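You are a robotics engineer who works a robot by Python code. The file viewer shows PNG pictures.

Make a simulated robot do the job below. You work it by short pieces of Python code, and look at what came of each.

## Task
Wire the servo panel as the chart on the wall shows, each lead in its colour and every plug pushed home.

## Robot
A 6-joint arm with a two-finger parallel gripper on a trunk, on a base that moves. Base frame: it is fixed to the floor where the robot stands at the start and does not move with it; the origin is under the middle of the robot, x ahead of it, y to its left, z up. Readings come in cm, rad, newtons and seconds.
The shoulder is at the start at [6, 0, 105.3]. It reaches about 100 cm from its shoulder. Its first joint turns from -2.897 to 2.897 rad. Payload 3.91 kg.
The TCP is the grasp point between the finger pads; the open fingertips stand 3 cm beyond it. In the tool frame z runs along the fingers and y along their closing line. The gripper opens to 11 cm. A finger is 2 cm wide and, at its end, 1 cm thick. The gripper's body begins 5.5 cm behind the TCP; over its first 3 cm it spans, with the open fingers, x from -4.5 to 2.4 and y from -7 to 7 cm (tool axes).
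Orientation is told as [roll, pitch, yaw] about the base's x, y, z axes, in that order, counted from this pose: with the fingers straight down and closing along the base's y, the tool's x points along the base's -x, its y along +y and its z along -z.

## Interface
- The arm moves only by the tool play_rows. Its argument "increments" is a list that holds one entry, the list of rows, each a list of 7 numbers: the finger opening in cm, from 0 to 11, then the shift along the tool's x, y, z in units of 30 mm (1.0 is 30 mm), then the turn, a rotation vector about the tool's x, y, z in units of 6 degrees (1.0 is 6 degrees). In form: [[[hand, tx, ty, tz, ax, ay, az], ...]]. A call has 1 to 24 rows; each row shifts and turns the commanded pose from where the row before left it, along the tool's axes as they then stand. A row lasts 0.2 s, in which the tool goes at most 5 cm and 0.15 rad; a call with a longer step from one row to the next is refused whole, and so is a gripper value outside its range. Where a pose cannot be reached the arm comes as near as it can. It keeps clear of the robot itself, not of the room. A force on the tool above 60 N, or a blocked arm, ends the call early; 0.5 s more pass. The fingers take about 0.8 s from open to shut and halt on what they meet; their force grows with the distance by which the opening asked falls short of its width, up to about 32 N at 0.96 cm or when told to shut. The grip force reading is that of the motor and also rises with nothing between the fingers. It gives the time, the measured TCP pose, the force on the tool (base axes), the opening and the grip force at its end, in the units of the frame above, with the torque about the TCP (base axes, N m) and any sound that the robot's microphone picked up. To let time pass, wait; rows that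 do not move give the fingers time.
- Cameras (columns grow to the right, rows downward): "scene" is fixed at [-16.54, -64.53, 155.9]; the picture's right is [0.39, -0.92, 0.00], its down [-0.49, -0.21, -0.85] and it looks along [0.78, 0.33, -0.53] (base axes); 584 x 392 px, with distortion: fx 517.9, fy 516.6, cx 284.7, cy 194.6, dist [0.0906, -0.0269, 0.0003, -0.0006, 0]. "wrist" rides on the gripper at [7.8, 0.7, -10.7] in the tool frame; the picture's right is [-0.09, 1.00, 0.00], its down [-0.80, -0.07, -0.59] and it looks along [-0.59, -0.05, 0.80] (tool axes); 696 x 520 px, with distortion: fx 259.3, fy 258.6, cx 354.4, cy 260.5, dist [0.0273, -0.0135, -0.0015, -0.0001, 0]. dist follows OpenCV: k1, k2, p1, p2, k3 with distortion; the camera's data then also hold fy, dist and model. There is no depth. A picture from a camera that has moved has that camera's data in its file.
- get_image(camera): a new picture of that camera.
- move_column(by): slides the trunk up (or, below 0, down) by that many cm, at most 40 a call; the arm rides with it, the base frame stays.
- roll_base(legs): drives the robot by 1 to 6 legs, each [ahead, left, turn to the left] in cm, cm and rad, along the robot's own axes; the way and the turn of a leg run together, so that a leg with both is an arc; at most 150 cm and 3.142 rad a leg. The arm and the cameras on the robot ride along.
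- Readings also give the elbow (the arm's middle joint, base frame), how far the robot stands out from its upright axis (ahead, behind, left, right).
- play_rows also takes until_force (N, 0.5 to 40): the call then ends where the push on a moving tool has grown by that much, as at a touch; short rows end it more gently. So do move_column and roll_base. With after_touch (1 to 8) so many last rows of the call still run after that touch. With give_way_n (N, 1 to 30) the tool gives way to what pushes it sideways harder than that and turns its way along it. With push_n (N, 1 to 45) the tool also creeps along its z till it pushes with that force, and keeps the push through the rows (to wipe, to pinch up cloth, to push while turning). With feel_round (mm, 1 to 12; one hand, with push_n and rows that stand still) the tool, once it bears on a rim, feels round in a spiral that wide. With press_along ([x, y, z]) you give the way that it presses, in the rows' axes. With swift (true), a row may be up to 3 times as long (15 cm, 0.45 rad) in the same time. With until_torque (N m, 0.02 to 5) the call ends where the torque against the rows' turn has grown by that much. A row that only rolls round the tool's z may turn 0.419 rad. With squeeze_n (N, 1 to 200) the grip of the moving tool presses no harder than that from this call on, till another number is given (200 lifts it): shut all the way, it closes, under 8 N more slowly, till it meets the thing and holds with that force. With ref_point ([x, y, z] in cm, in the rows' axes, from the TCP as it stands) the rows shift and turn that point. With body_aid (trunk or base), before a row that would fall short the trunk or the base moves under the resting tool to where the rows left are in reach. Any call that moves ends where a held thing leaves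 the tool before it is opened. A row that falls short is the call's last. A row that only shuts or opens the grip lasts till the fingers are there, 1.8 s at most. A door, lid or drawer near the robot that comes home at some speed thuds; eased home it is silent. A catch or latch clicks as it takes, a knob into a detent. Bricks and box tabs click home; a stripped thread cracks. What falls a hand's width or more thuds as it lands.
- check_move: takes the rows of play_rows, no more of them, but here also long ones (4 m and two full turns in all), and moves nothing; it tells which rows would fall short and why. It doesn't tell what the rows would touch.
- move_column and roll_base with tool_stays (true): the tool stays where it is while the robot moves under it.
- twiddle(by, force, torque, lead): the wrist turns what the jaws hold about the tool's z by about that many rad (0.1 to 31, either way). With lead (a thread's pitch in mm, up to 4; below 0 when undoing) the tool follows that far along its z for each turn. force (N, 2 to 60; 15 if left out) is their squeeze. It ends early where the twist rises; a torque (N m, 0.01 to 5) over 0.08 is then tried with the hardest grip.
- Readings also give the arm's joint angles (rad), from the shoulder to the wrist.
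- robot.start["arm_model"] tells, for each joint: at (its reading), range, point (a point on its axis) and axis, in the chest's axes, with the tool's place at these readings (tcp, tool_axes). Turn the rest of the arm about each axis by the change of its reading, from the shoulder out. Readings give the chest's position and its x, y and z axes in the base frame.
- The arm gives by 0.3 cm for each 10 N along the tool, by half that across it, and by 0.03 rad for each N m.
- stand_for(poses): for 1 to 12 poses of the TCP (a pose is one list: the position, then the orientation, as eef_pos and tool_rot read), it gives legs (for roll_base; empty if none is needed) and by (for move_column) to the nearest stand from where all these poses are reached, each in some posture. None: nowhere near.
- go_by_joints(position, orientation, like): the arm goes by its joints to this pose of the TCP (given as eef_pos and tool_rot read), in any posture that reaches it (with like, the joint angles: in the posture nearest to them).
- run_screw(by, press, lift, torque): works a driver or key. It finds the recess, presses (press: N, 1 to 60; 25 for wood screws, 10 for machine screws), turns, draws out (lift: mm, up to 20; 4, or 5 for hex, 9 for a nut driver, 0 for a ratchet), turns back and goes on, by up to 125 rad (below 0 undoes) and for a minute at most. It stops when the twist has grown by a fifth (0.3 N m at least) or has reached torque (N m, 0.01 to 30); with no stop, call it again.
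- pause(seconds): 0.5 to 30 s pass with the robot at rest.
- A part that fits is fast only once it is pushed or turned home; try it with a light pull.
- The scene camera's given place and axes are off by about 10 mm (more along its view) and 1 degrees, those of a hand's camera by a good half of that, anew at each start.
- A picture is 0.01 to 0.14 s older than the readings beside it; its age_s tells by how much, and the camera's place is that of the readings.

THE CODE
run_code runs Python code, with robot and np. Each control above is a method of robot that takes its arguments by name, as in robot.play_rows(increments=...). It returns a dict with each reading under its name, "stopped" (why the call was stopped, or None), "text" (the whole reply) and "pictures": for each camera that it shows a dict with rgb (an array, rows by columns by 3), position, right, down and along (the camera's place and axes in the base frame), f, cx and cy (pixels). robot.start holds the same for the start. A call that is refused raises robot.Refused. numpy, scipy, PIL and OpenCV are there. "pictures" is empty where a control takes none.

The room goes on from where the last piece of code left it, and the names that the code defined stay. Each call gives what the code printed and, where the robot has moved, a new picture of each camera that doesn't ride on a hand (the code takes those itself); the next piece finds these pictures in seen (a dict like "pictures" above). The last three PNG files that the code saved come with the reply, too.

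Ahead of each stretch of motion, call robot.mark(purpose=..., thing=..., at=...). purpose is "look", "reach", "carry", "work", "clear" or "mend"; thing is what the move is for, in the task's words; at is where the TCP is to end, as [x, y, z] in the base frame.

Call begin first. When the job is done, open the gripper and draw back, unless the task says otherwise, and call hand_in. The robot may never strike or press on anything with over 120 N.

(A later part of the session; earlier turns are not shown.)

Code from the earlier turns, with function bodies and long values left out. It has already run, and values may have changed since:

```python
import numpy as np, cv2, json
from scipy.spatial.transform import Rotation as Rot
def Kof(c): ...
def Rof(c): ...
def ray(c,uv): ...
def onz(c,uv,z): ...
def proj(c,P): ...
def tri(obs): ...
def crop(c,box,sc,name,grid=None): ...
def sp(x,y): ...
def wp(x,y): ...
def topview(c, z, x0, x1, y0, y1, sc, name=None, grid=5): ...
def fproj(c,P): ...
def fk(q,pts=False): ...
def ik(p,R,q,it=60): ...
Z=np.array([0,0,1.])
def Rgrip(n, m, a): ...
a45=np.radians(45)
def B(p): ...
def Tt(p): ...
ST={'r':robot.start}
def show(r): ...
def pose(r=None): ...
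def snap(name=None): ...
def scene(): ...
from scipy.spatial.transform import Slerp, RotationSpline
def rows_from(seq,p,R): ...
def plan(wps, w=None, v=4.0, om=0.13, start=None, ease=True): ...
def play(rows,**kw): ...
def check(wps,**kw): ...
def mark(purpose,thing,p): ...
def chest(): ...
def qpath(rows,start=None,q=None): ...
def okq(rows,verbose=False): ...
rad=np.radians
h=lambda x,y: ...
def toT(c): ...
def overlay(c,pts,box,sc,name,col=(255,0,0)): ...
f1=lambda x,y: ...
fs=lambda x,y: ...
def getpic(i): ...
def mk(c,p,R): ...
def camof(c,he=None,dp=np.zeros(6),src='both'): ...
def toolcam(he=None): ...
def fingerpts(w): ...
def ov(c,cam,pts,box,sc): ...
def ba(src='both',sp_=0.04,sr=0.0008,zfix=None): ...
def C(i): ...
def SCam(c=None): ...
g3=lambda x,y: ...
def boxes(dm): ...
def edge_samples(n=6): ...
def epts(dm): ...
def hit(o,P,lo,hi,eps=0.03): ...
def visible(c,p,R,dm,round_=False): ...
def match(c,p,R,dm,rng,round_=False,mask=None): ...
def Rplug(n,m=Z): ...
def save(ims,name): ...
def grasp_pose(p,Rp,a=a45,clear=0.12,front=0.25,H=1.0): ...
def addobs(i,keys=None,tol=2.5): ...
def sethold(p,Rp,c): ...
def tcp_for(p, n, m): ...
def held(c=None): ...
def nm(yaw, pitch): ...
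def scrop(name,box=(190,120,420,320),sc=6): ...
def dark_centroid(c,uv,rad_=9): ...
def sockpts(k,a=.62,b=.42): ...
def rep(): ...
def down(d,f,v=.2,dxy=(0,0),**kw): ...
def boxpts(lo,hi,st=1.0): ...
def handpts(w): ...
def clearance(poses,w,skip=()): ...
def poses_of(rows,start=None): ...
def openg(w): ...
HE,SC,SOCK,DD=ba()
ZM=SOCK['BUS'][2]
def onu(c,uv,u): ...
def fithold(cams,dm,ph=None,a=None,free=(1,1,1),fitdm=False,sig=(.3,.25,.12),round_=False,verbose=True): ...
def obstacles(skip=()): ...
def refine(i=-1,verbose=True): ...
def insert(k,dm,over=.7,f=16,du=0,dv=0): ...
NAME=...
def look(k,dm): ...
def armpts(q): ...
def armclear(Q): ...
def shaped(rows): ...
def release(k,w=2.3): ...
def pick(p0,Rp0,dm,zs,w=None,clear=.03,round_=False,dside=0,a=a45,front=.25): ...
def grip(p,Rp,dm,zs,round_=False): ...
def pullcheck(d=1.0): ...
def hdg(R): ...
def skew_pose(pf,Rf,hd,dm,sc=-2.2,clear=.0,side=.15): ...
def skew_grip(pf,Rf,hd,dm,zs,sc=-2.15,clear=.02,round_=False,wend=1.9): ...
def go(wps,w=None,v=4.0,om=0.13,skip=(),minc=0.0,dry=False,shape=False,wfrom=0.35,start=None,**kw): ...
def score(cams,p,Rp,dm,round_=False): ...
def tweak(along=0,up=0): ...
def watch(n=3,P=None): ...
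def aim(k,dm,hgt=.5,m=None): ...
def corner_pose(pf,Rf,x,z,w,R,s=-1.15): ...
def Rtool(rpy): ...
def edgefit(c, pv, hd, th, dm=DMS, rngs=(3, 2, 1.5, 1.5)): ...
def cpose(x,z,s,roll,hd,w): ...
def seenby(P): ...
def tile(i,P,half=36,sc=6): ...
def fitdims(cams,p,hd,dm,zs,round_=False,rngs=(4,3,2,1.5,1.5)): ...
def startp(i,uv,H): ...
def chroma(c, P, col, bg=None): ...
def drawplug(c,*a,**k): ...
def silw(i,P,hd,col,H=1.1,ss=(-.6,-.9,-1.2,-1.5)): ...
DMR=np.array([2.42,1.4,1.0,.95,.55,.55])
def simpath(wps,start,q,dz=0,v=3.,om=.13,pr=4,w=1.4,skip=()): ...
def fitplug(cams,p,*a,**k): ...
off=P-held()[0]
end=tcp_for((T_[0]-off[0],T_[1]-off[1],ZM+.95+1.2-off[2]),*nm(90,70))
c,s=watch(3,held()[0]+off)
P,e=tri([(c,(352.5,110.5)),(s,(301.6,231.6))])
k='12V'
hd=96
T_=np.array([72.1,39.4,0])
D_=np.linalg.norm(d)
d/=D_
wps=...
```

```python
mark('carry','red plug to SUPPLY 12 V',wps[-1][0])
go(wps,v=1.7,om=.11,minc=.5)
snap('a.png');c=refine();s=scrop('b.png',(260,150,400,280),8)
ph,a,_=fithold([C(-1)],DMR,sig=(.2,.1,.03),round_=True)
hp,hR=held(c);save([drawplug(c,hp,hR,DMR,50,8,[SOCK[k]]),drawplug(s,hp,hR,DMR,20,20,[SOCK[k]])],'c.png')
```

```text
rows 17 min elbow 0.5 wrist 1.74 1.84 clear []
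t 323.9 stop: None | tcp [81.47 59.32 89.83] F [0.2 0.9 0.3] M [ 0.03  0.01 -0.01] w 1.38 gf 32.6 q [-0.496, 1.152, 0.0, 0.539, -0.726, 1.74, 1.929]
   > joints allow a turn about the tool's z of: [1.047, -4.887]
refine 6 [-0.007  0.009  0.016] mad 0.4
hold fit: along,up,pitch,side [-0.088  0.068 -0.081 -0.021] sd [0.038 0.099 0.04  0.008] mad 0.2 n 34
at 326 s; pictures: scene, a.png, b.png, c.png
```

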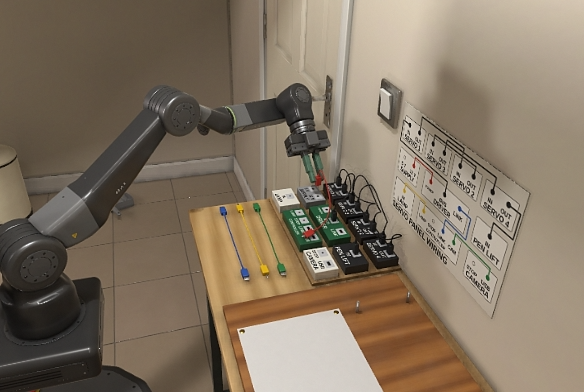

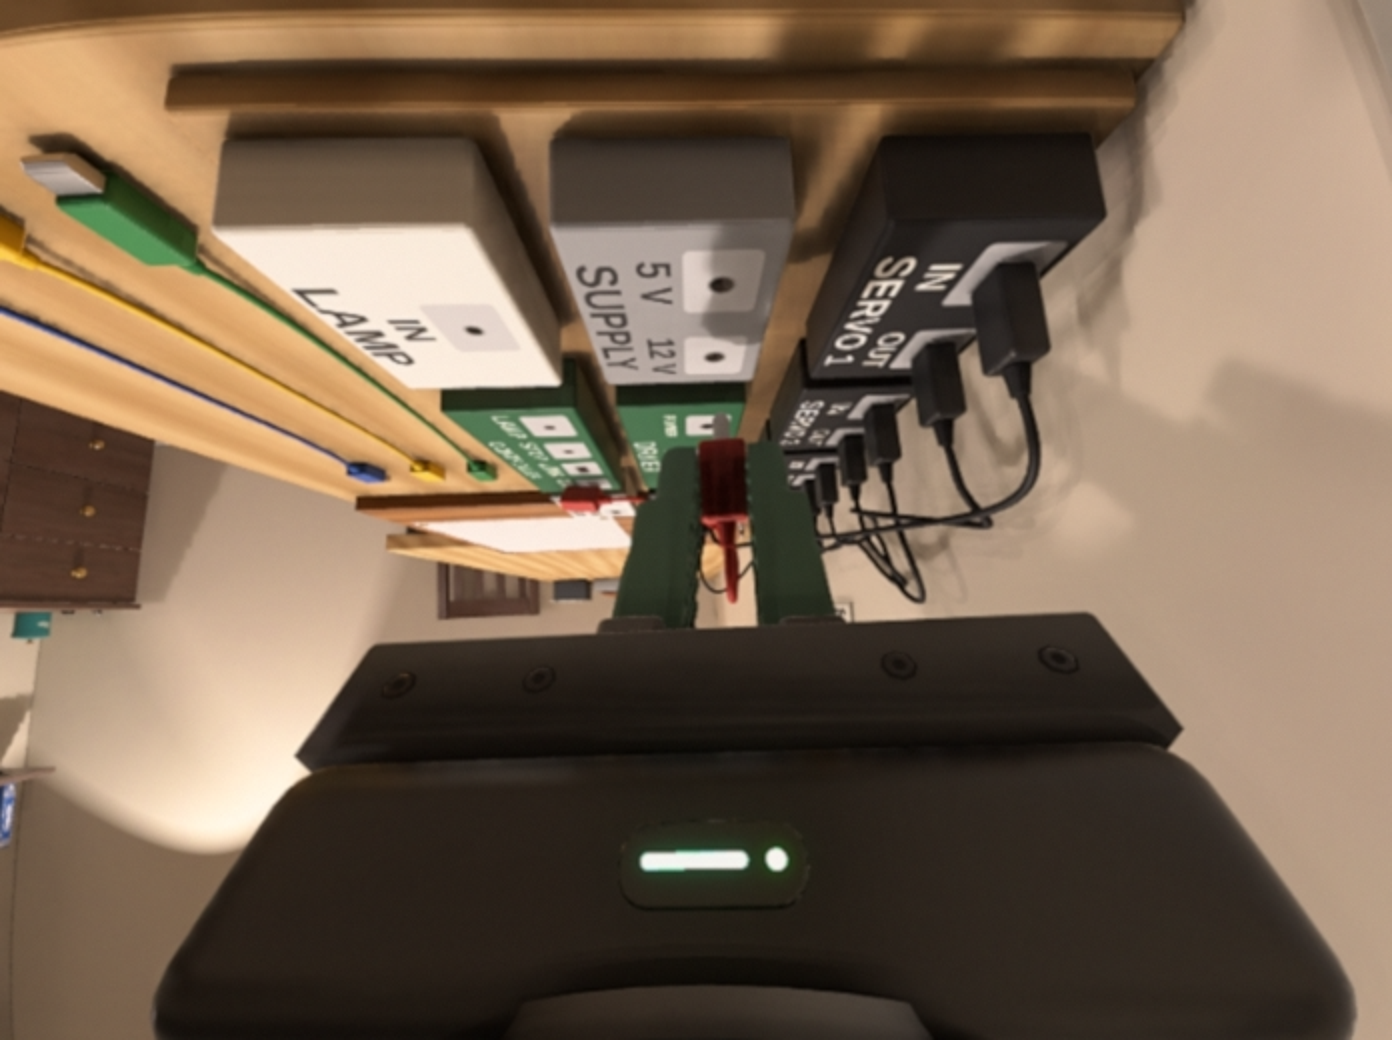

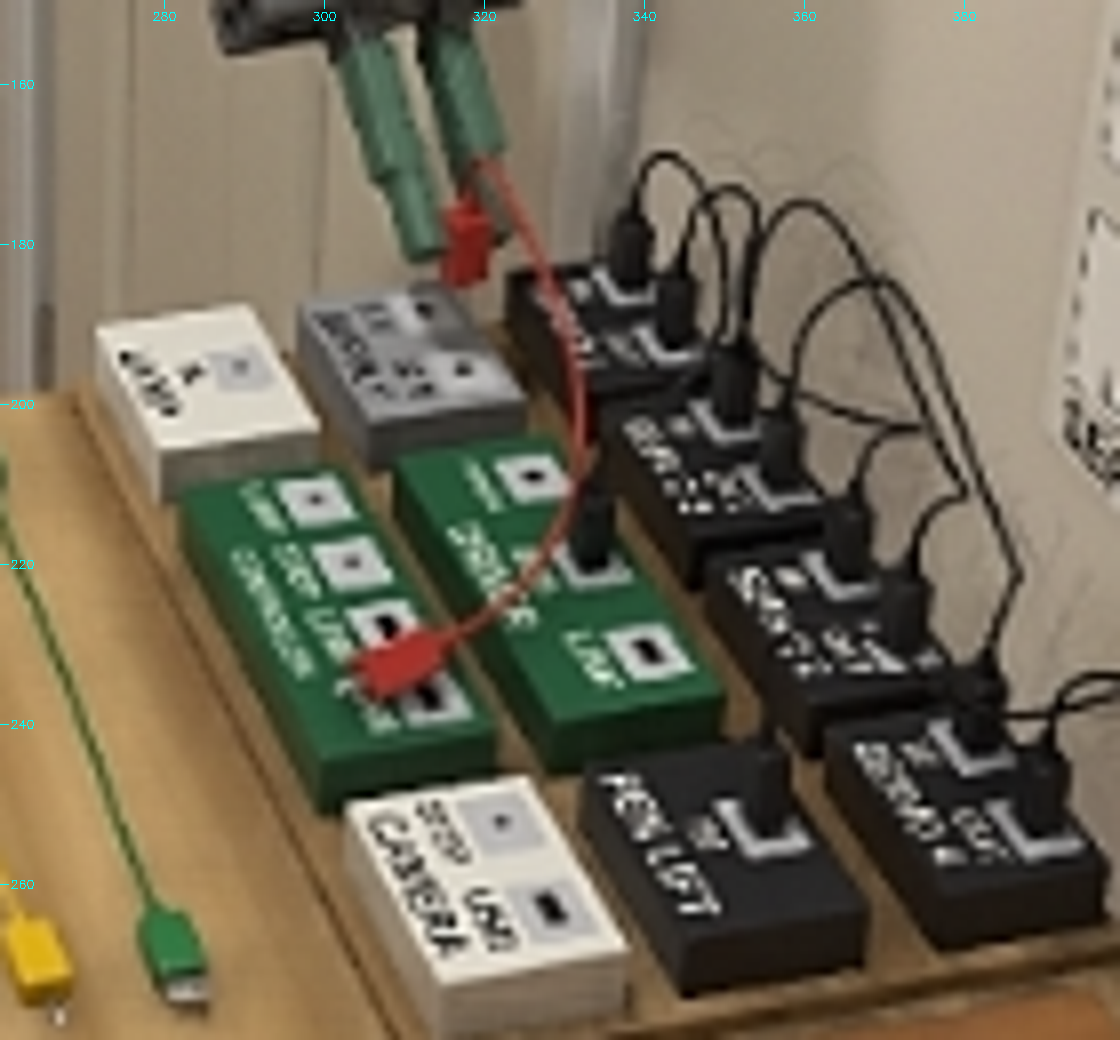

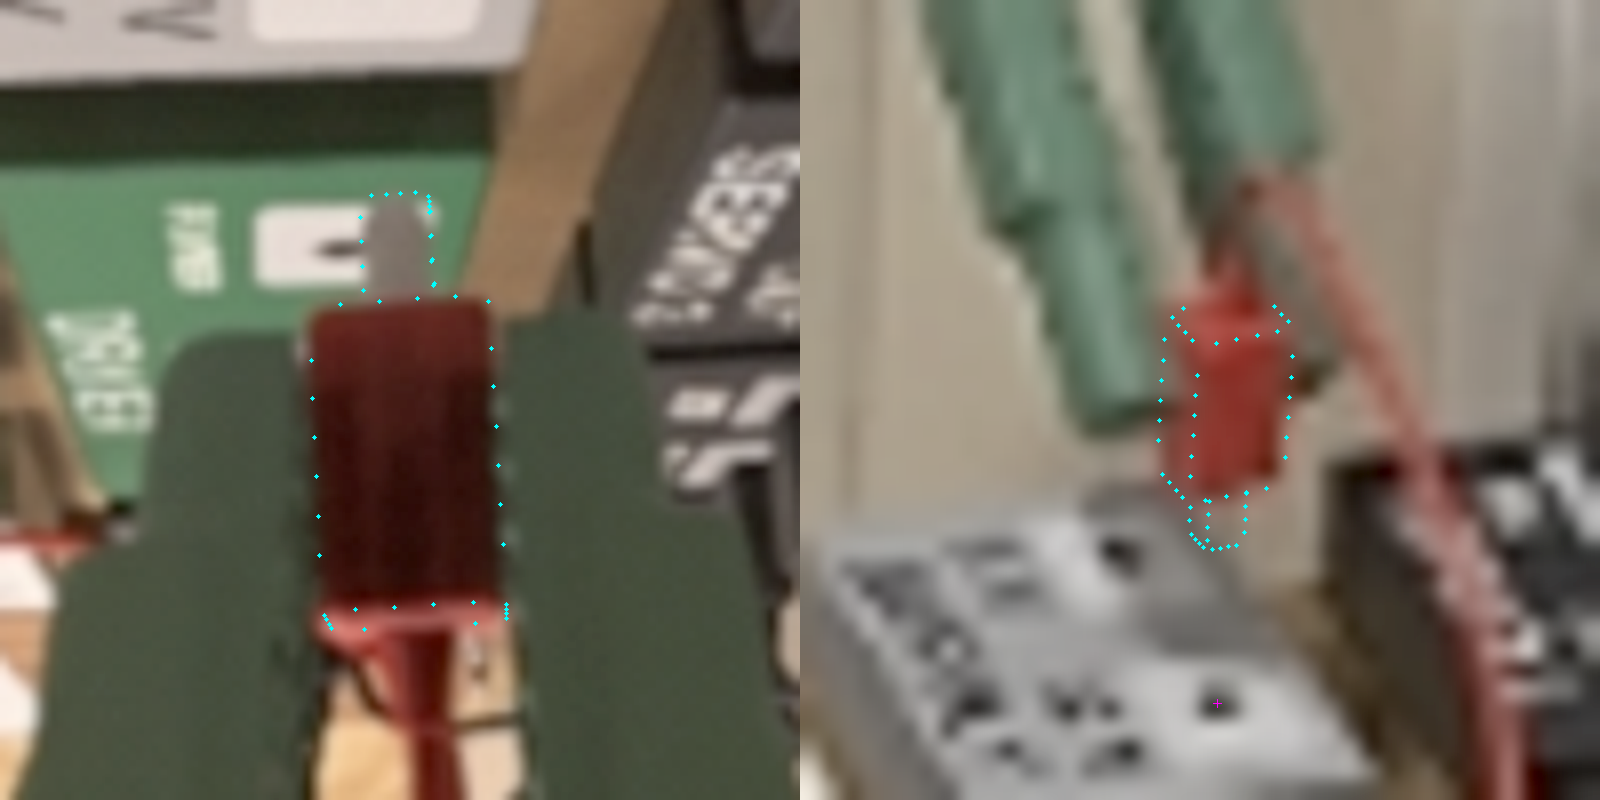

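```python
def insert(k,dm,over=.7,f=16,du=0,dv=0):
    c=refine();hp,hR=held(c);tip=hp+dm[3]*hR[:,0];e=SOCK[k]+[du,dv,0]-hp;lat=SOCK[k]+[du,dv,0]-(hp+tip)/2;lat[2]=0;print('error',(-e).round(2))
    p,R=c['tp2'],c['tR2'];mark('work','plug into '+NAME[k],p+e);tot=-e[2]+over
    ds=[.1,.2]+list(np.linspace(.2,tot,int(np.ceil((tot-.2)/.22))+1)[1:])
    r=play(rows_from([(p+lat-Z*d,R,0) for d in ds],p,R),until_force=f);rep();return r
tweak(-.04,.0)
m96=nm(96,90)[1]
aim(k,DMR,m=m96)
c=refine();s=SCam(scene());hp,hR=held(c);print(hp-SOCK[k])
save([drawplug(c,hp,hR,DMR,50,8,[SOCK[k]]),drawplug(s,hp,hR,DMR,20,20,[SOCK[k]])],'c.png')
```

```text
refine 6 [-0.007  0.009  0.016] mad 0.4
rows 3 min elbow 0.55 wrist 1.7 1.73 clear []
t 329.6 stop: None | tcp [81.57 58.87 87.82] F [ 0.3 -0.1  0.1] M [ 0.01  0.02 -0.02] w 1.38 gf 31.9 q [-0.49, 1.162, 0.0, 0.581, -0.73, 1.703, 1.953]
   > joints allow a turn about the tool's z of: [1.047, -4.887]
refine 5 [-0.019  0.015 -0.027] mad 0.39
[ 0.08168115 -0.04025811  1.28362029]
at 330 s; pictures: scene, c.png
```

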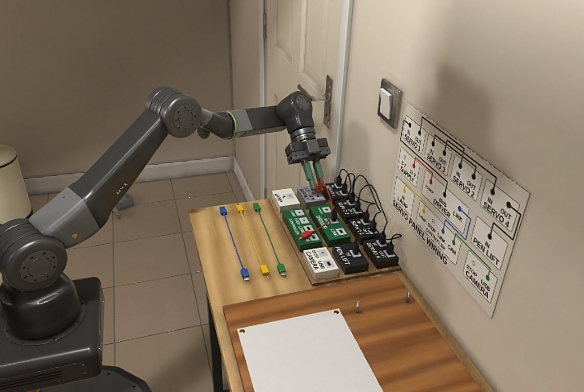

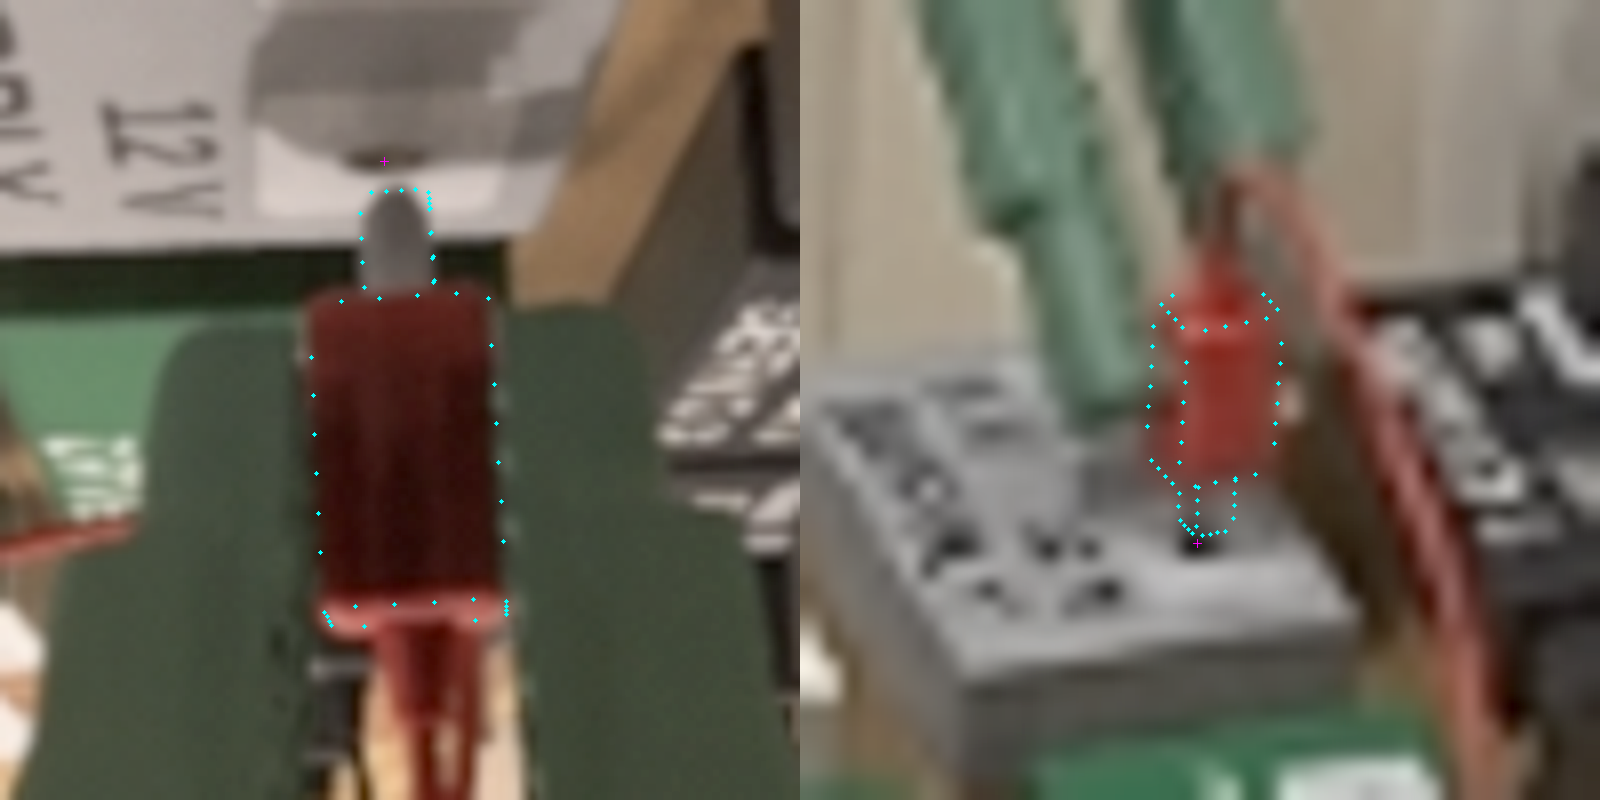

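```python
r=insert(k,DMR)
look(k,DMR)
```

```text
refine 5 [-0.019  0.015 -0.027] mad 0.39
error [ 0.08 -0.04  1.28]
t 332.1 stop: None | tcp [81.38 58.75 86.43] F [ 0.5 -3.6 12.3] M [-0.35  0.03  0.  ] w 1.38 gf 32.3 q [-0.494, 1.173, 0.0, 0.606, -0.742, 1.682, 1.981]
   > joints allow a turn about the tool's z of: [0.873, -4.887]
   > heard: snap
   plug face [81.64 56.38 83.42] above socket -0.04 nose [ 0.004 -0.021 -1.   ]
at 332 s; pictures: scene, c.png
```

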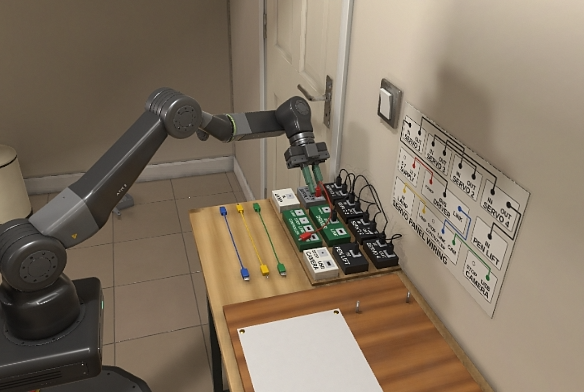

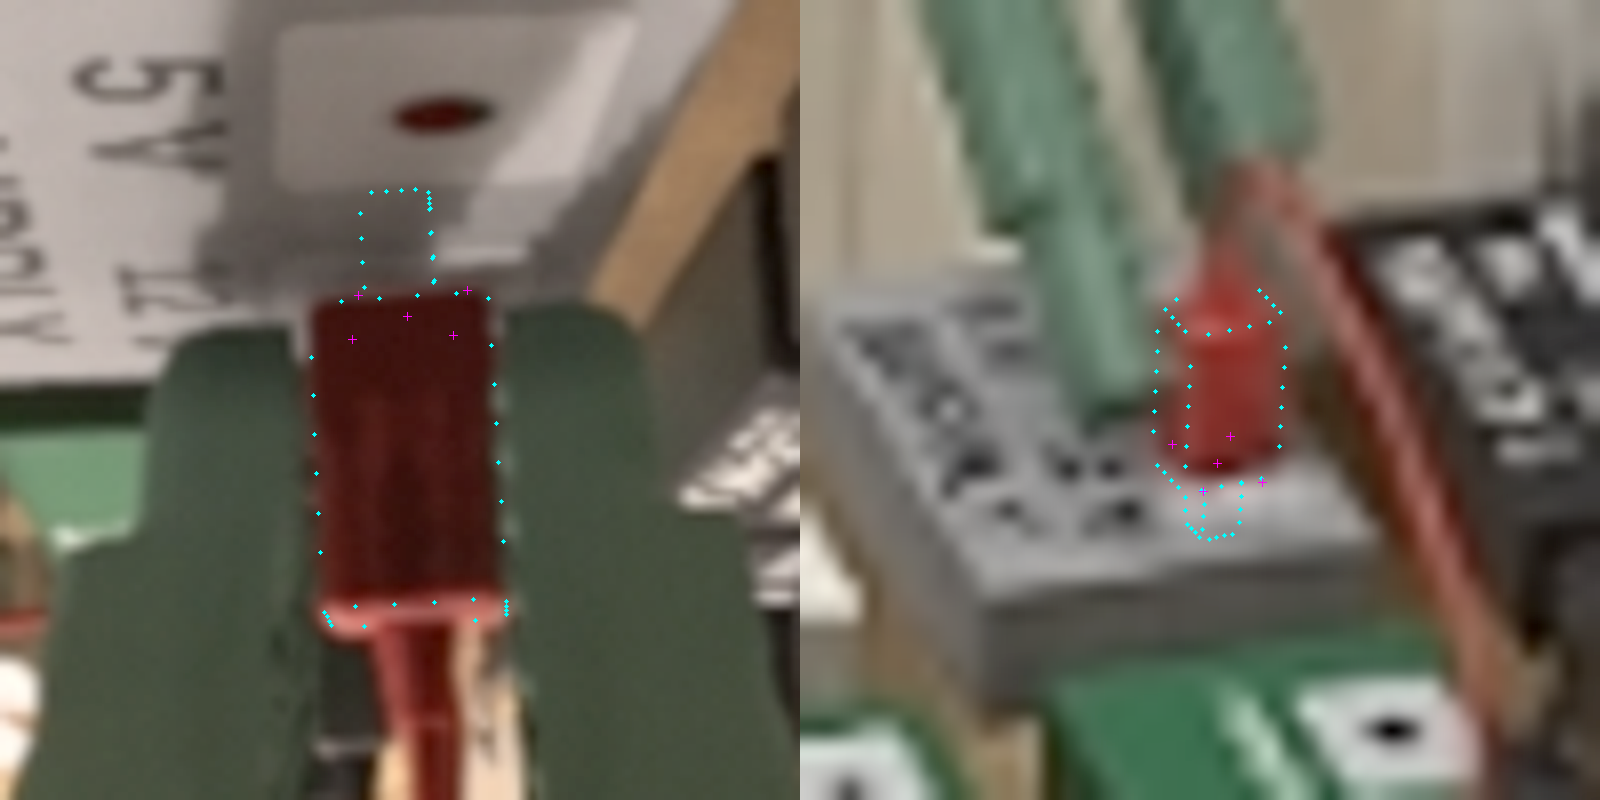

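```python
r=pullcheck(.9)
if Tt(r['ft_force'])[2]<-2: release(k)
snap();c=refine();s=SCam(scene())
crop(s,(285,205,345,255),18,'a.png',10);crop(c,(260,225,340,275),14,'b.png',10)
```

```text
t 333.0 stop: None | tcp [81.41 58.72 86.45] F [-2.1 -3.5 -3.9] M [-0.1  -0.02 -0.04] w 1.38 gf 31.8 q [-0.492, 1.171, 0.0, 0.6, -0.733, 1.688, 1.974]
   > mean force: [-4.57, -1.63, -3.14]
   > joints allow a turn about the tool's z of: [1.047, -4.887]
   plug face [81.65 56.37 83.42] above socket -0.03 nose [-0.003 -0.014 -1.   ]
t 334.2 stop: None | tcp [81.38 58.76 86.46] F [ 0.4 -0.2 -0.2] M [-0.02  0.01  0.03] w 2.29 gf 0.0 q [-0.492, 1.169, 0.0, 0.602, -0.735, 1.688, 1.974]
   > mean force: [0.11, -0.82, -0.07]
   > joints allow a turn about the tool's z of: [0.873, -4.887]
at 334 s; pictures: scene, a.png, b.png
```

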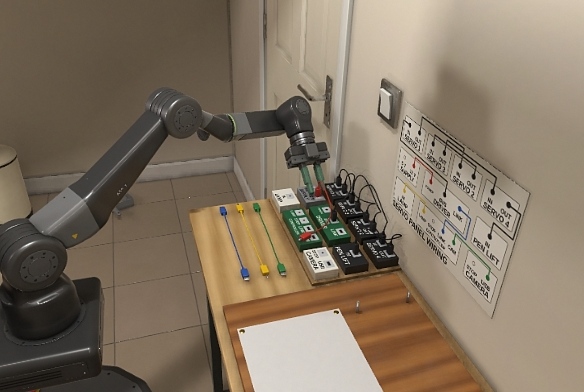

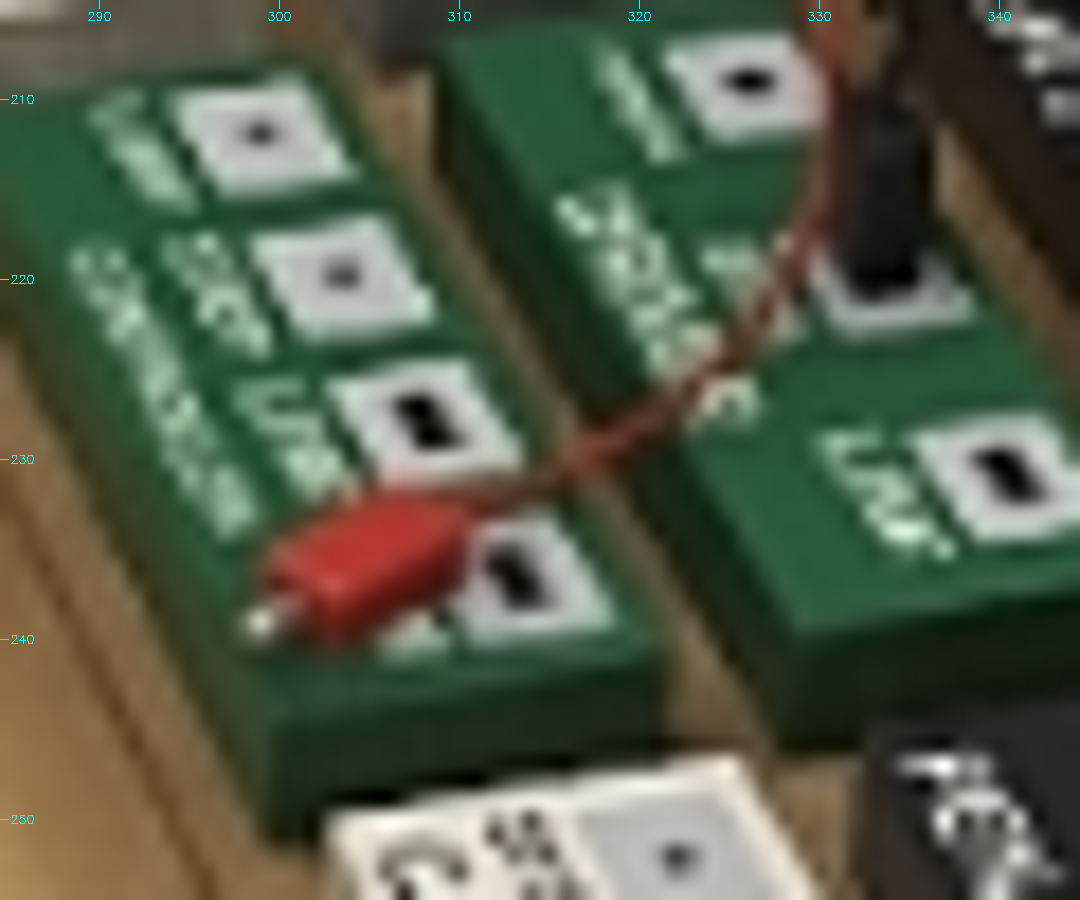

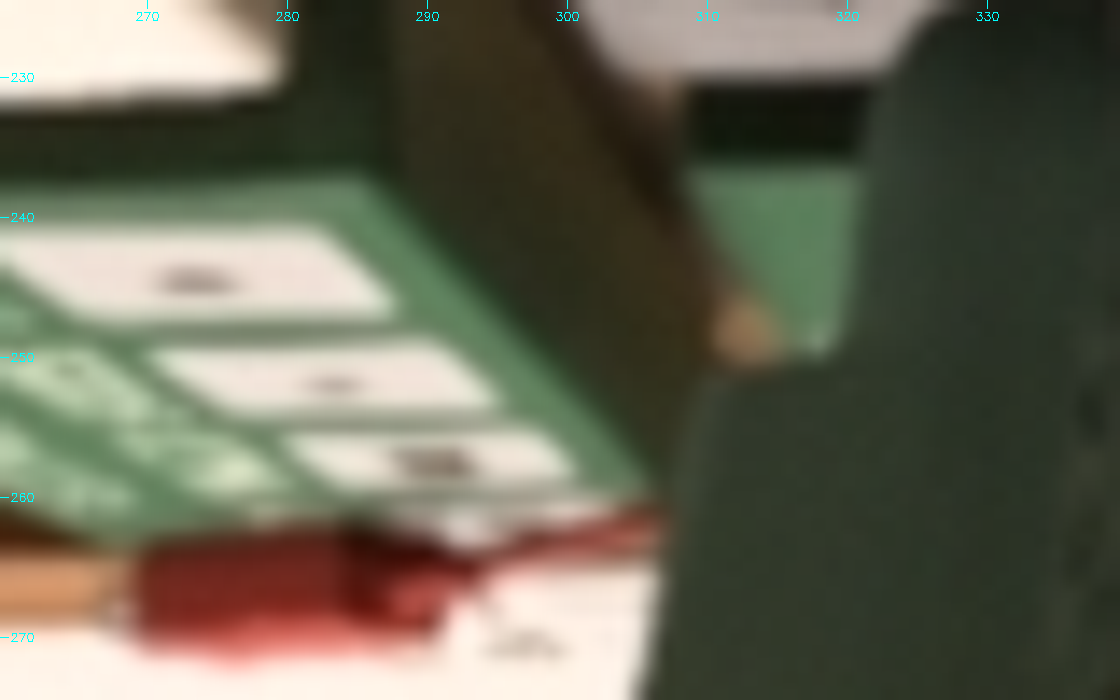

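```python
f0=onz(s,(301.3,237.8),ZM+.5);t0=onz(s,(308.8,233.8),ZM+.6);print(f0,t0,np.degrees(np.arctan2(*(f0-t0)[[1,0]])))
sr=chroma(s,f0,'red',(45,95,55));cr_=chroma(c,f0,'red',(100,135,100))
pf,Rf,_=fitplug([sr,cr_],f0,Rplug(nm(-145,0)[0]),DMR,'uvy',round_=True,rngs=(2,1.5,1.5));print(hdg(Rf))
save([drawplug(sr,pf,Rf,DMR,20,16),drawplug(cr_,pf,Rf,DMR,32,10)],'c.png')
p,R=pose();q=ST['r']['joint angles']
for hd in (-125,-132,-140):
    g,Rg,w,F0=skew_pose(pf,Rf,hd,DMR,sc=-2.3,clear=.05);print(hd,w)
    w1=[(p-4.5*R[:,2]+Z*.5,R),((76,58,96),Rgrip(*nm(150,75),a45)),((71.5,48,95),Rgrip(*nm(-160,40),a45)),(g+[0,0,3.2],Rg)]
    st,q1=simpath(w1,(p,R),q,skip=['12V'],w=2.6)
    st,q1=simpath([(g,Rg)],st,q1,w=2.6)
```

```text
[71.28395121 38.770759   83.95103145] [73.46863386 39.70486945 84.05103145] -156.8497751730561
plug [71.18 38.28 83.95] nose [-0.812 -0.584  0.   ] wide [ 0.584 -0.812  0.   ] n 58 mad 0.27 sd [0.049 0.073 0.054] 
-144.25712514100346
-125 3.3179381664245664
rows 26 ok elbow min 0.46 |wrist| min 1.06 max step 0.18 end [-0.22  1.02  0.8  -0.54  1.9  -0.78  0.  ] []
rows 3 ok elbow min 0.81 |wrist| min 1.85 max step 0.03 end [-0.22  1.04  0.83 -0.53  1.85 -0.75  0.  ] [(0.05, 2, ('finger', 'ctl'))]
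-132 2.7956147079870615
rows 25 BAD elbow min 0.46 |wrist| min 1.07 max step 0.18 end [-0.2   1.06  0.7  -0.49  2.   -0.72  0.  ] []
rows 3 ok elbow min 0.71 |wrist| min 1.94 max step 0.03 end [-0.2   1.09  0.74 -0.48  1.94 -0.68  0.  ] [(0.05, 2, ('finger', 'ctl'))]
-140 2.155422669444653
rows 25 BAD elbow min 0.46 |wrist| min 1.06 max step 0.18 end [-0.17  1.11  0.6  -0.44  2.1  -0.63  0.  ] []
rows 3 BAD elbow min 0.61 |wrist| min 2.04 max step 0.03 end [-0.17  1.13  0.64 -0.42  2.04 -0.6   0.  ] [(0.05, 2, ('finger', 'ctl'))]
at 334 s; pictures: c.png
```

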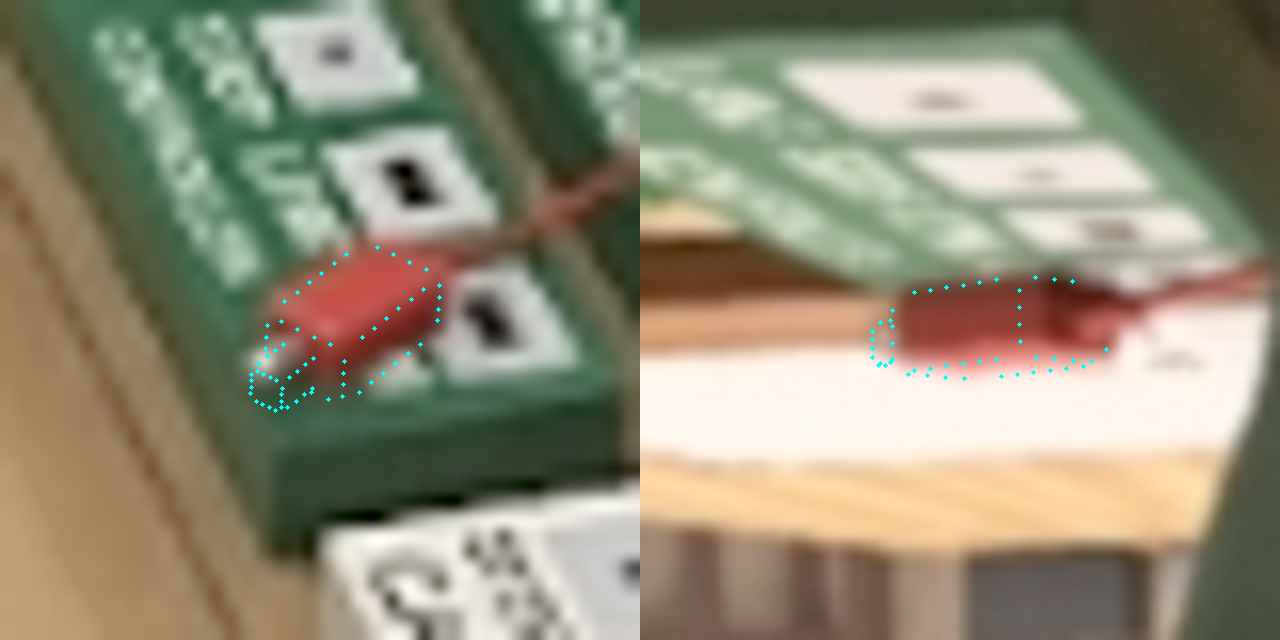

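```python
pf=np.array([71.25,38.65,ZM+.5]);Rf=Rplug(nm(-150,0)[0])
g,Rg,w,F0=skew_pose(pf,Rf,-129,DMR,sc=-2.3,clear=.05);print(w)
p,R=pose()
def slerp(Ra,Rb,t): return Slerp([0,1],Rot.from_matrix([Ra,Rb]))(t).as_matrix()
w1=[(p-4.2*R[:,2]+Z*.6,slerp(R,Rg,.03)),((76.5,53.5,94),slerp(R,Rg,.5)),((73.3,43.5,91.3),slerp(R,Rg,.9)),(g+[0,0,2.6],Rg)]
simpath(w1,(p,R),ST['r']['joint angles'],skip=['12V'],w=3.4,om=.145,pr=0)
mark('reach','free plug of the red lead',g)
go(w1,w=3.4,om=.145,minc=.5,skip=['12V'])
snap('a.png');c=refine()
ST['col']='red';ST['bg']=(45,105,60)
p,Rp,_=fitplug([c],pf,Rf,DMR,'uvy',round_=True,rngs=(5,3,2,1.5));print(hdg(Rp))
save([drawplug(c,p,Rp,DMR,45,8)],'c.png')
```

```text
3.4415134728953207
rows 20 ok elbow min 0.47 |wrist| min 1.73 max step 0.15 end [-0.21  1.05  0.75 -0.51  1.95 -0.74  0.  ] []
rows 20 min elbow 0.47 wrist 1.75 1.97 clear []
t 338.8 stop: None | tcp [73.12 40.71 89.14] F [-0.1  0.8 -0.5] M [ 0.01 -0.01 -0.01] w 3.39 gf 0.2 q [-0.209, 1.038, 0.0, 0.756, -0.508, 1.937, -0.742]
   > joints allow a turn about the tool's z of: [3.665, -2.269]
refine 2 [ 0.032  0.062 -0.02 ] mad 0.44
plug [71.22 38.64 83.95] nose [-0.877 -0.48   0.   ] wide [ 0.48  -0.877  0.   ] n 35 mad 0.24 sd [0.017 0.017 0.011] 
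-151.31970187747518
at 339 s; pictures: scene, a.png, c.png
```

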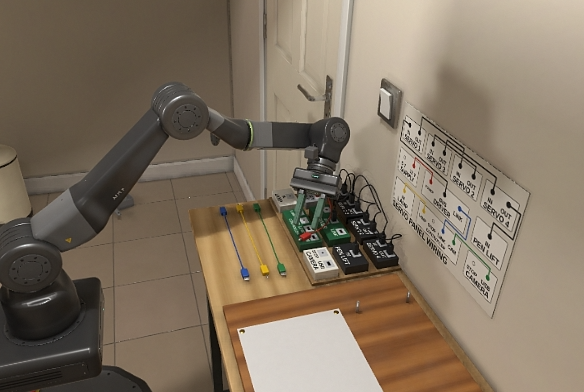

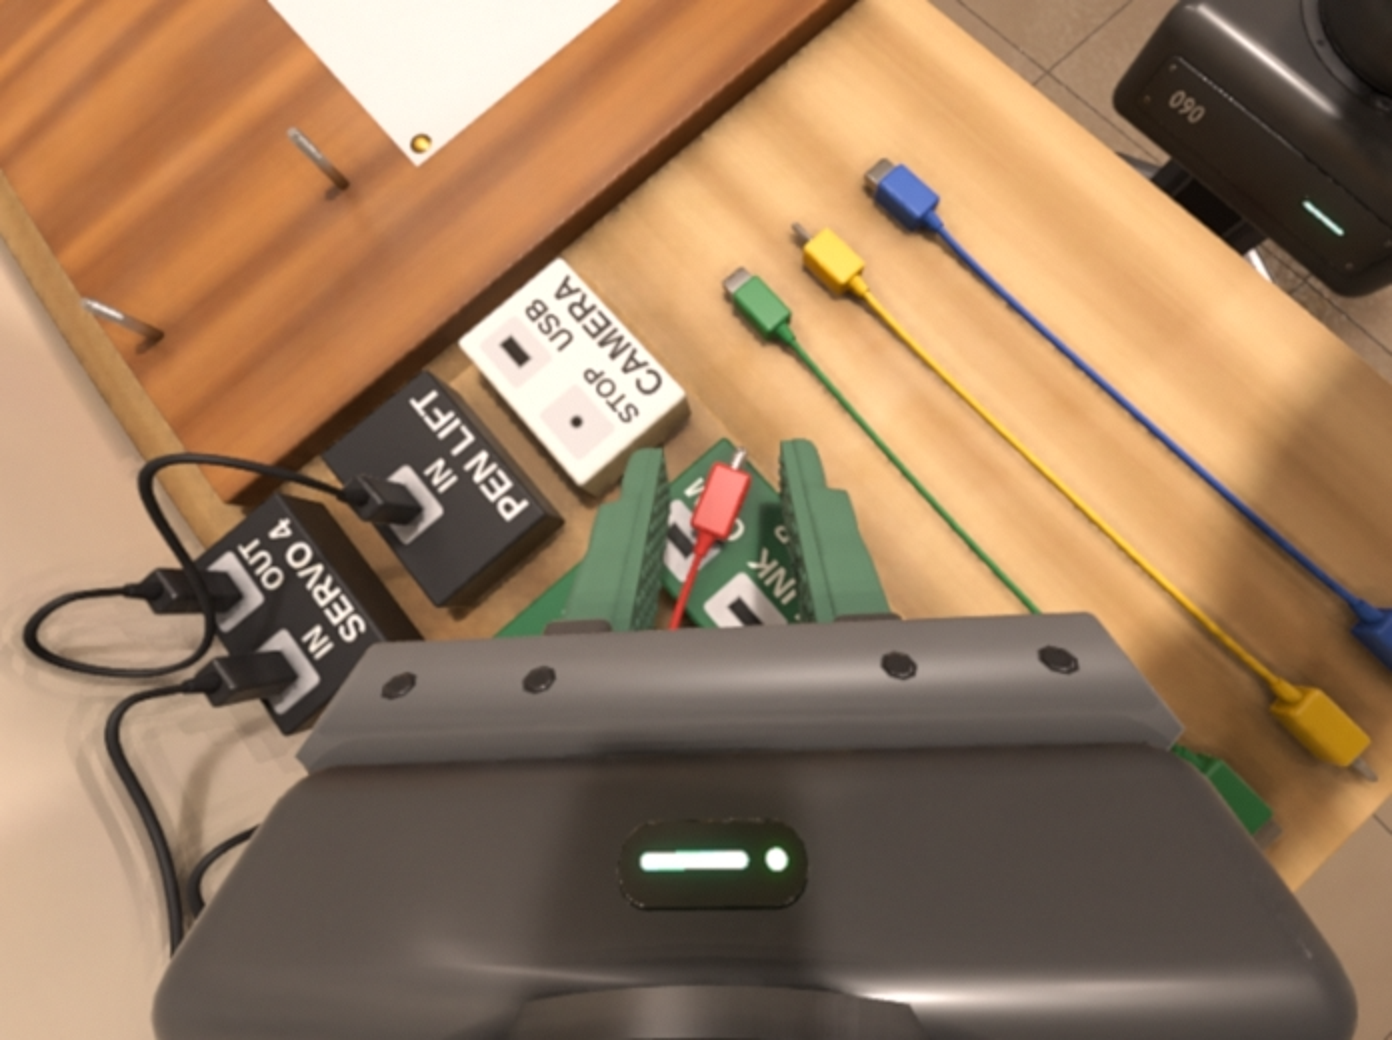

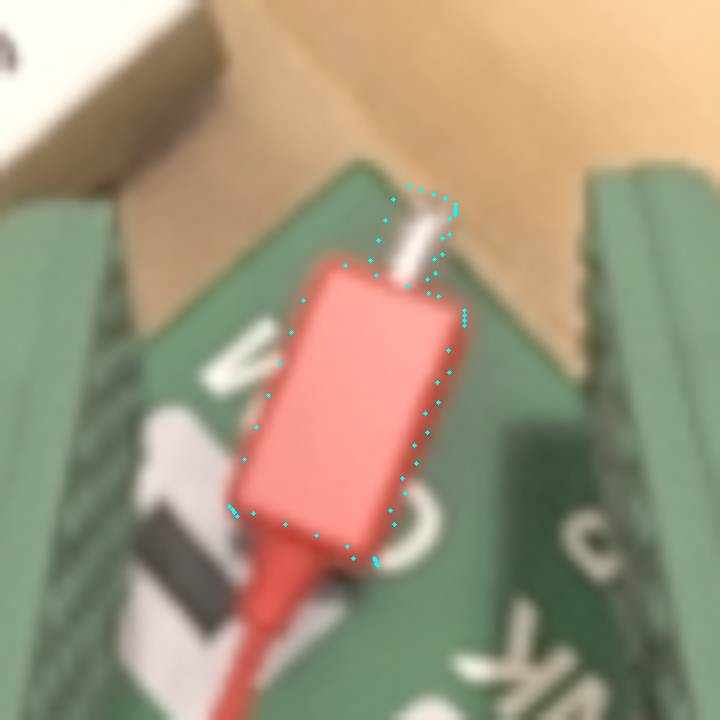

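```python
def bestfit(c,F0,hd,dm,round_=False,dys=(-9,0,9),dss=(-.6,-.3,0,.3,.6,1.0)):
    if ST.get('col'): c=chroma(c,F0,ST['col'],ST.get('bg',(215,165,110)))
    n=nm(hd,0)[0];l=np.cross(Z,n);best=None
    for dy in dys:
        for ds in dss:
            try: p,Rp,_=fitplug([c],F0+ds*n+l*1.2*np.sin(rad(dy)),Rplug(nm(hd+dy,0)[0]),dm,'uvy',round_=round_,verbose=False)
            except Exception: continue
            m=match(c,p,Rp,dm,1.5,round_);e=np.abs(((fproj(c,epts(dm)@Rp.T+p)-m[1])*m[2]).sum(1));sco=(m[3]*np.exp(-e**2/.5))[m[0]].sum()
            if best is None or sco>best[0]: best=(sco,p,Rp)
    _,p,Rp=best;t=c['tR2'].T@(p-c['tp2'])
    print('plug',p.round(2),hdg(Rp).round(1),'in tool',t.round(2),'corner behind face',round((t[0]+t[2]-4)/2**.5,2),'corner height',round((c['tp2']+c['tR2']@np.array([-1,0,3]))[2]-(p[2]-dm[2]/2),2))
    save([drawplug(c,p,Rp,dm,45,8)],'c.png');return p,Rp
def skew_grip(pf,Rf,hd,dm,zs,sc=-2.15,clear=.05,round_=False,wend=1.8):
    c=C(-1);g,Rg,w,F0=skew_pose(pf,Rf,hd,dm,sc=sc,clear=clear)
    rows=plan([(g,Rg)],v=.7,start=(c['tp2'],c['tR2']));assert okq(rows)
    play(rows,until_force=3)
    w0=ST['w'];ws=np.linspace(w0,wend,int(np.ceil((w0-wend)/.5))+1)[1:]
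    play([[float(x),0,0,0,0,0,0] for x in ws])
    snap();c=refine()
    return bestfit(c,F0,hd,dm,round_)
pf,Rf=p.copy(),Rp.copy()
p,Rp=skew_grip(pf,Rf,-129,DMR,ZM,sc=-2.15,clear=.12,round_=True,wend=1.8)
```

```text
t 340.4 stop: None | tcp [73.08 40.8  86.45] F [0.8 0.6 0.4] M [ 0.02 -0.01  0.02] w 3.39 gf 0.2 q [-0.211, 1.066, 0.0, 0.782, -0.501, 1.904, -0.705]
   > joints allow a turn about the tool's z of: [3.665, -2.269]
t 341.4 stop: None | tcp [73.03 40.76 86.46] F [-0.   1.2  0.6] M [-0.02  0.02  0.02] w 1.78 gf 0.0 q [-0.211, 1.068, 0.0, 0.778, -0.503, 1.908, -0.709]
   > mean force: [0.12, 0.04, -0.26]
   > joints allow a turn about the tool's z of: [3.665, -2.269]
refine 2 [ 0.025 -0.019  0.02 ] mad 0.25
plug [70.42 37.73 83.95] -134.6 in tool [1.1  0.2  4.62] corner behind face 1.21 corner height 0.16
at 342 s; pictures: scene, c.png
```

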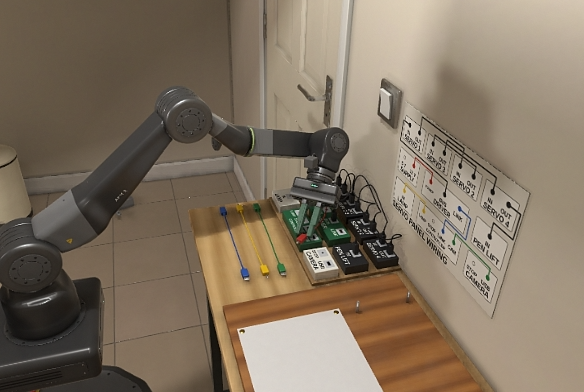

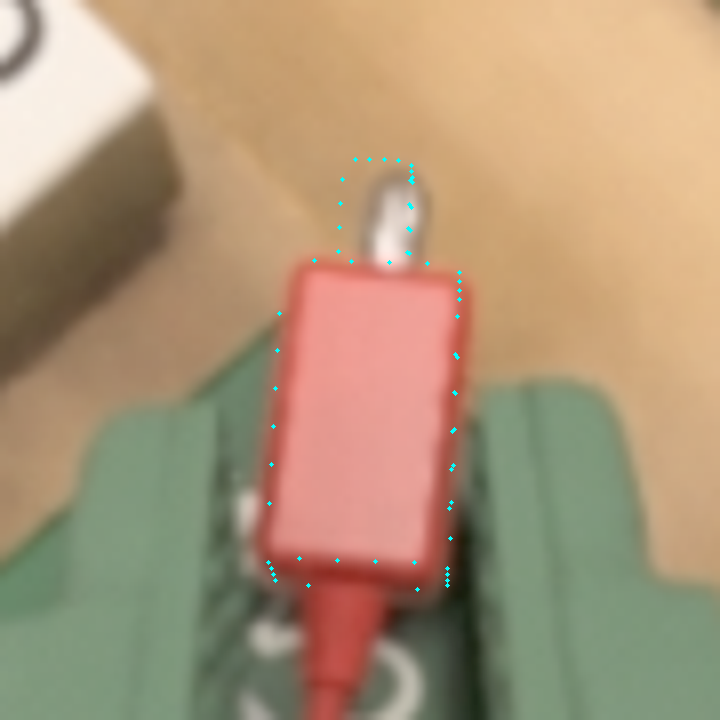

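```python
p0,R=pose()
play(rows_from([(p0-Z*.15,R,1.8),(p0-Z*.15,R,1.8)],p0,R))
play([[0,0,0,0,0,0,0]])
snap();c=refine()
ST['col']=None
y=c['tR2'][:,1];n=np.cross(Z,y);t=c['tR2'].T@(p-c['tp2']);p=p-t[1]*y
best=None
for ds in (-.2,0,.2,.4):
    pp,RR,_=fitplug([c],p+ds*n,Rplug(n),DMR,'uv',round_=True,verbose=False);sco=score([c],pp,RR,DMR,True)
    if best is None or sco>best[0]: best=(sco,pp,RR)
_,p,Rp=best;sethold(p,Rp,c);t=ST['ph'];print('corner behind face',(t[0]+t[2]-4)/2**.5,'corner height',(c['tp2']+c['tR2']@np.array([-1,0,3]))[2]-ZM)
s=SCam(scene())
save([drawplug(c,p,Rp,DMR,45,8),drawplug(s,p,Rp,DMR,18,20)],'c.png')
```

```text
t 342.4 stop: None | tcp [73.15 40.9  86.21] F [-0.3  0.1 -0.1] M [ 0.02 -0.03 -0.03] w 1.78 gf 0.1 q [-0.213, 1.07, 0.0, 0.778, -0.501, 1.906, -0.705]
   > joints allow a turn about the tool's z of: [3.665, -2.269]
t 343.2 stop: None | tcp [73.16 40.87 86.18] F [-0.1  0.6  1.8] M [-0.    0.04 -0.05] w 1.39 gf 32.3 q [-0.211, 1.073, 0.0, 0.775, -0.503, 1.908, -0.707]
   > mean force: [0.46, 0.21, 0.5]
   > joints allow a turn about the tool's z of: [3.665, -2.269]
refine 2 [ 0.029 -0.063  0.017] mad 0.16
hold [1.54 0.08 4.8 ] 44.7
corner behind face 1.6529820151191976 corner height -0.03963831436867338
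at 343 s; pictures: scene, c.png
```

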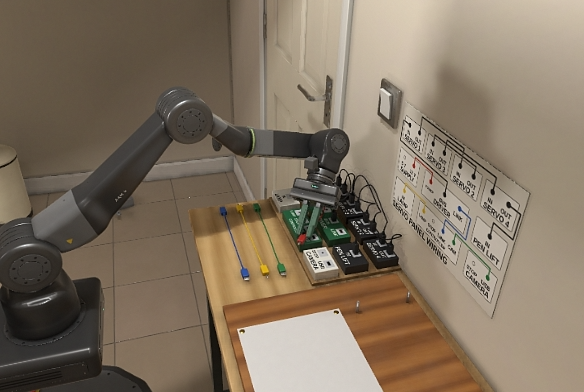

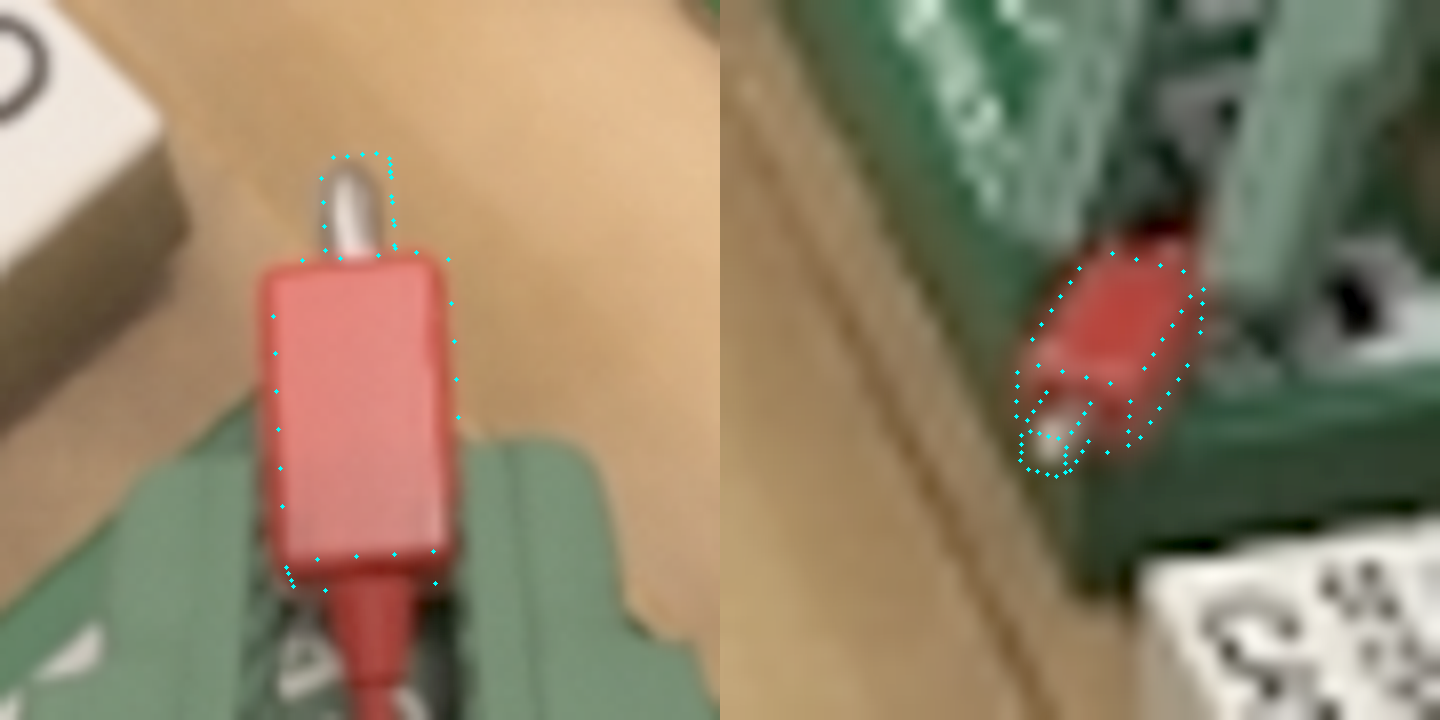

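```python
k='PWR';S=SOCK[k]
for hd in (-150,-160):
    wps=[tcp_for((71.8,39.3,86.3),*nm(-129,12)),tcp_for((75.5,43.8,88.6),*nm(-136,48)),tcp_for(S+[-2.8,-2.2,4.2],*nm(hd+5,80)),tcp_for(S+[-.6,-.3,2.6],*nm(hd,90))]
    simpath(wps+[tcp_for(S,*nm(hd,90))],pose(),ST['r']['joint angles'],v=3,om=.12)
```

```text
rows 16 ok elbow min 0.74 |wrist| min 0.57 max step 0.15 end [-0.06  0.69  1.25  0.64  0.57 -0.91  0.  ] [(0.88, 0, ('finger', 'ctl')), (1.08, 15, ('finger', 'plug BUS'))]
rows 16 ok elbow min 0.74 |wrist| min 0.42 max step 0.18 end [-0.13  0.67  1.32  0.42  0.42 -0.56  0.  ] [(0.91, 0, ('finger', 'ctl'))]
at 343 s; pictures: none, as the robot has not moved
```

```python
hd=-156
wps=[tcp_for((71.8,39.3,86.3),*nm(-129,12)),tcp_for((75.5,43.8,88.6),*nm(-136,48)),tcp_for(S+[-2.8,-2.2,4.2],*nm(hd+5,80)),tcp_for(S+[-.6,-.3,2.6],*nm(hd,90))]
mark('carry','red plug to DRIVER POWER',wps[-1][0])
go(wps,v=3,om=.12,minc=.5)
snap('a.png');c=refine();s=scrop('b.png',(260,150,400,280),8)
ph,a,_=fithold([C(-1)],DMR,sig=(.2,.1,.05),round_=True)
hp,hR=held(c);save([drawplug(c,hp,hR,DMR,50,8,[SOCK[k]]),drawplug(s,hp,hR,DMR,20,20,[SOCK[k]])],'c.png')
```

```text
rows 15 min elbow 0.74 wrist 0.52 1.9 clear [(0.9, 0, ('finger', 'ctl'))]
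t 346.8 stop: None | tcp [78.99 48.43 90.6 ] F [ 0.1  0.3 -0.8] M [-0.01 -0.    0.02] w 1.36 gf 32.3 q [-0.093, 0.634, 0.0, 1.286, 0.497, 0.52, -0.681]
   > joints allow a turn about the tool's z of: [3.665, -2.269]
refine 7 [-0.013 -0.056 -0.042] mad 0.29
hold fit: along,up,pitch,side [-0.201  0.436  0.028  0.002] sd [0.044 0.134 0.03  0.011] mad 0.2 n 30
at 347 s; pictures: scene, a.png, b.png, c.png
```

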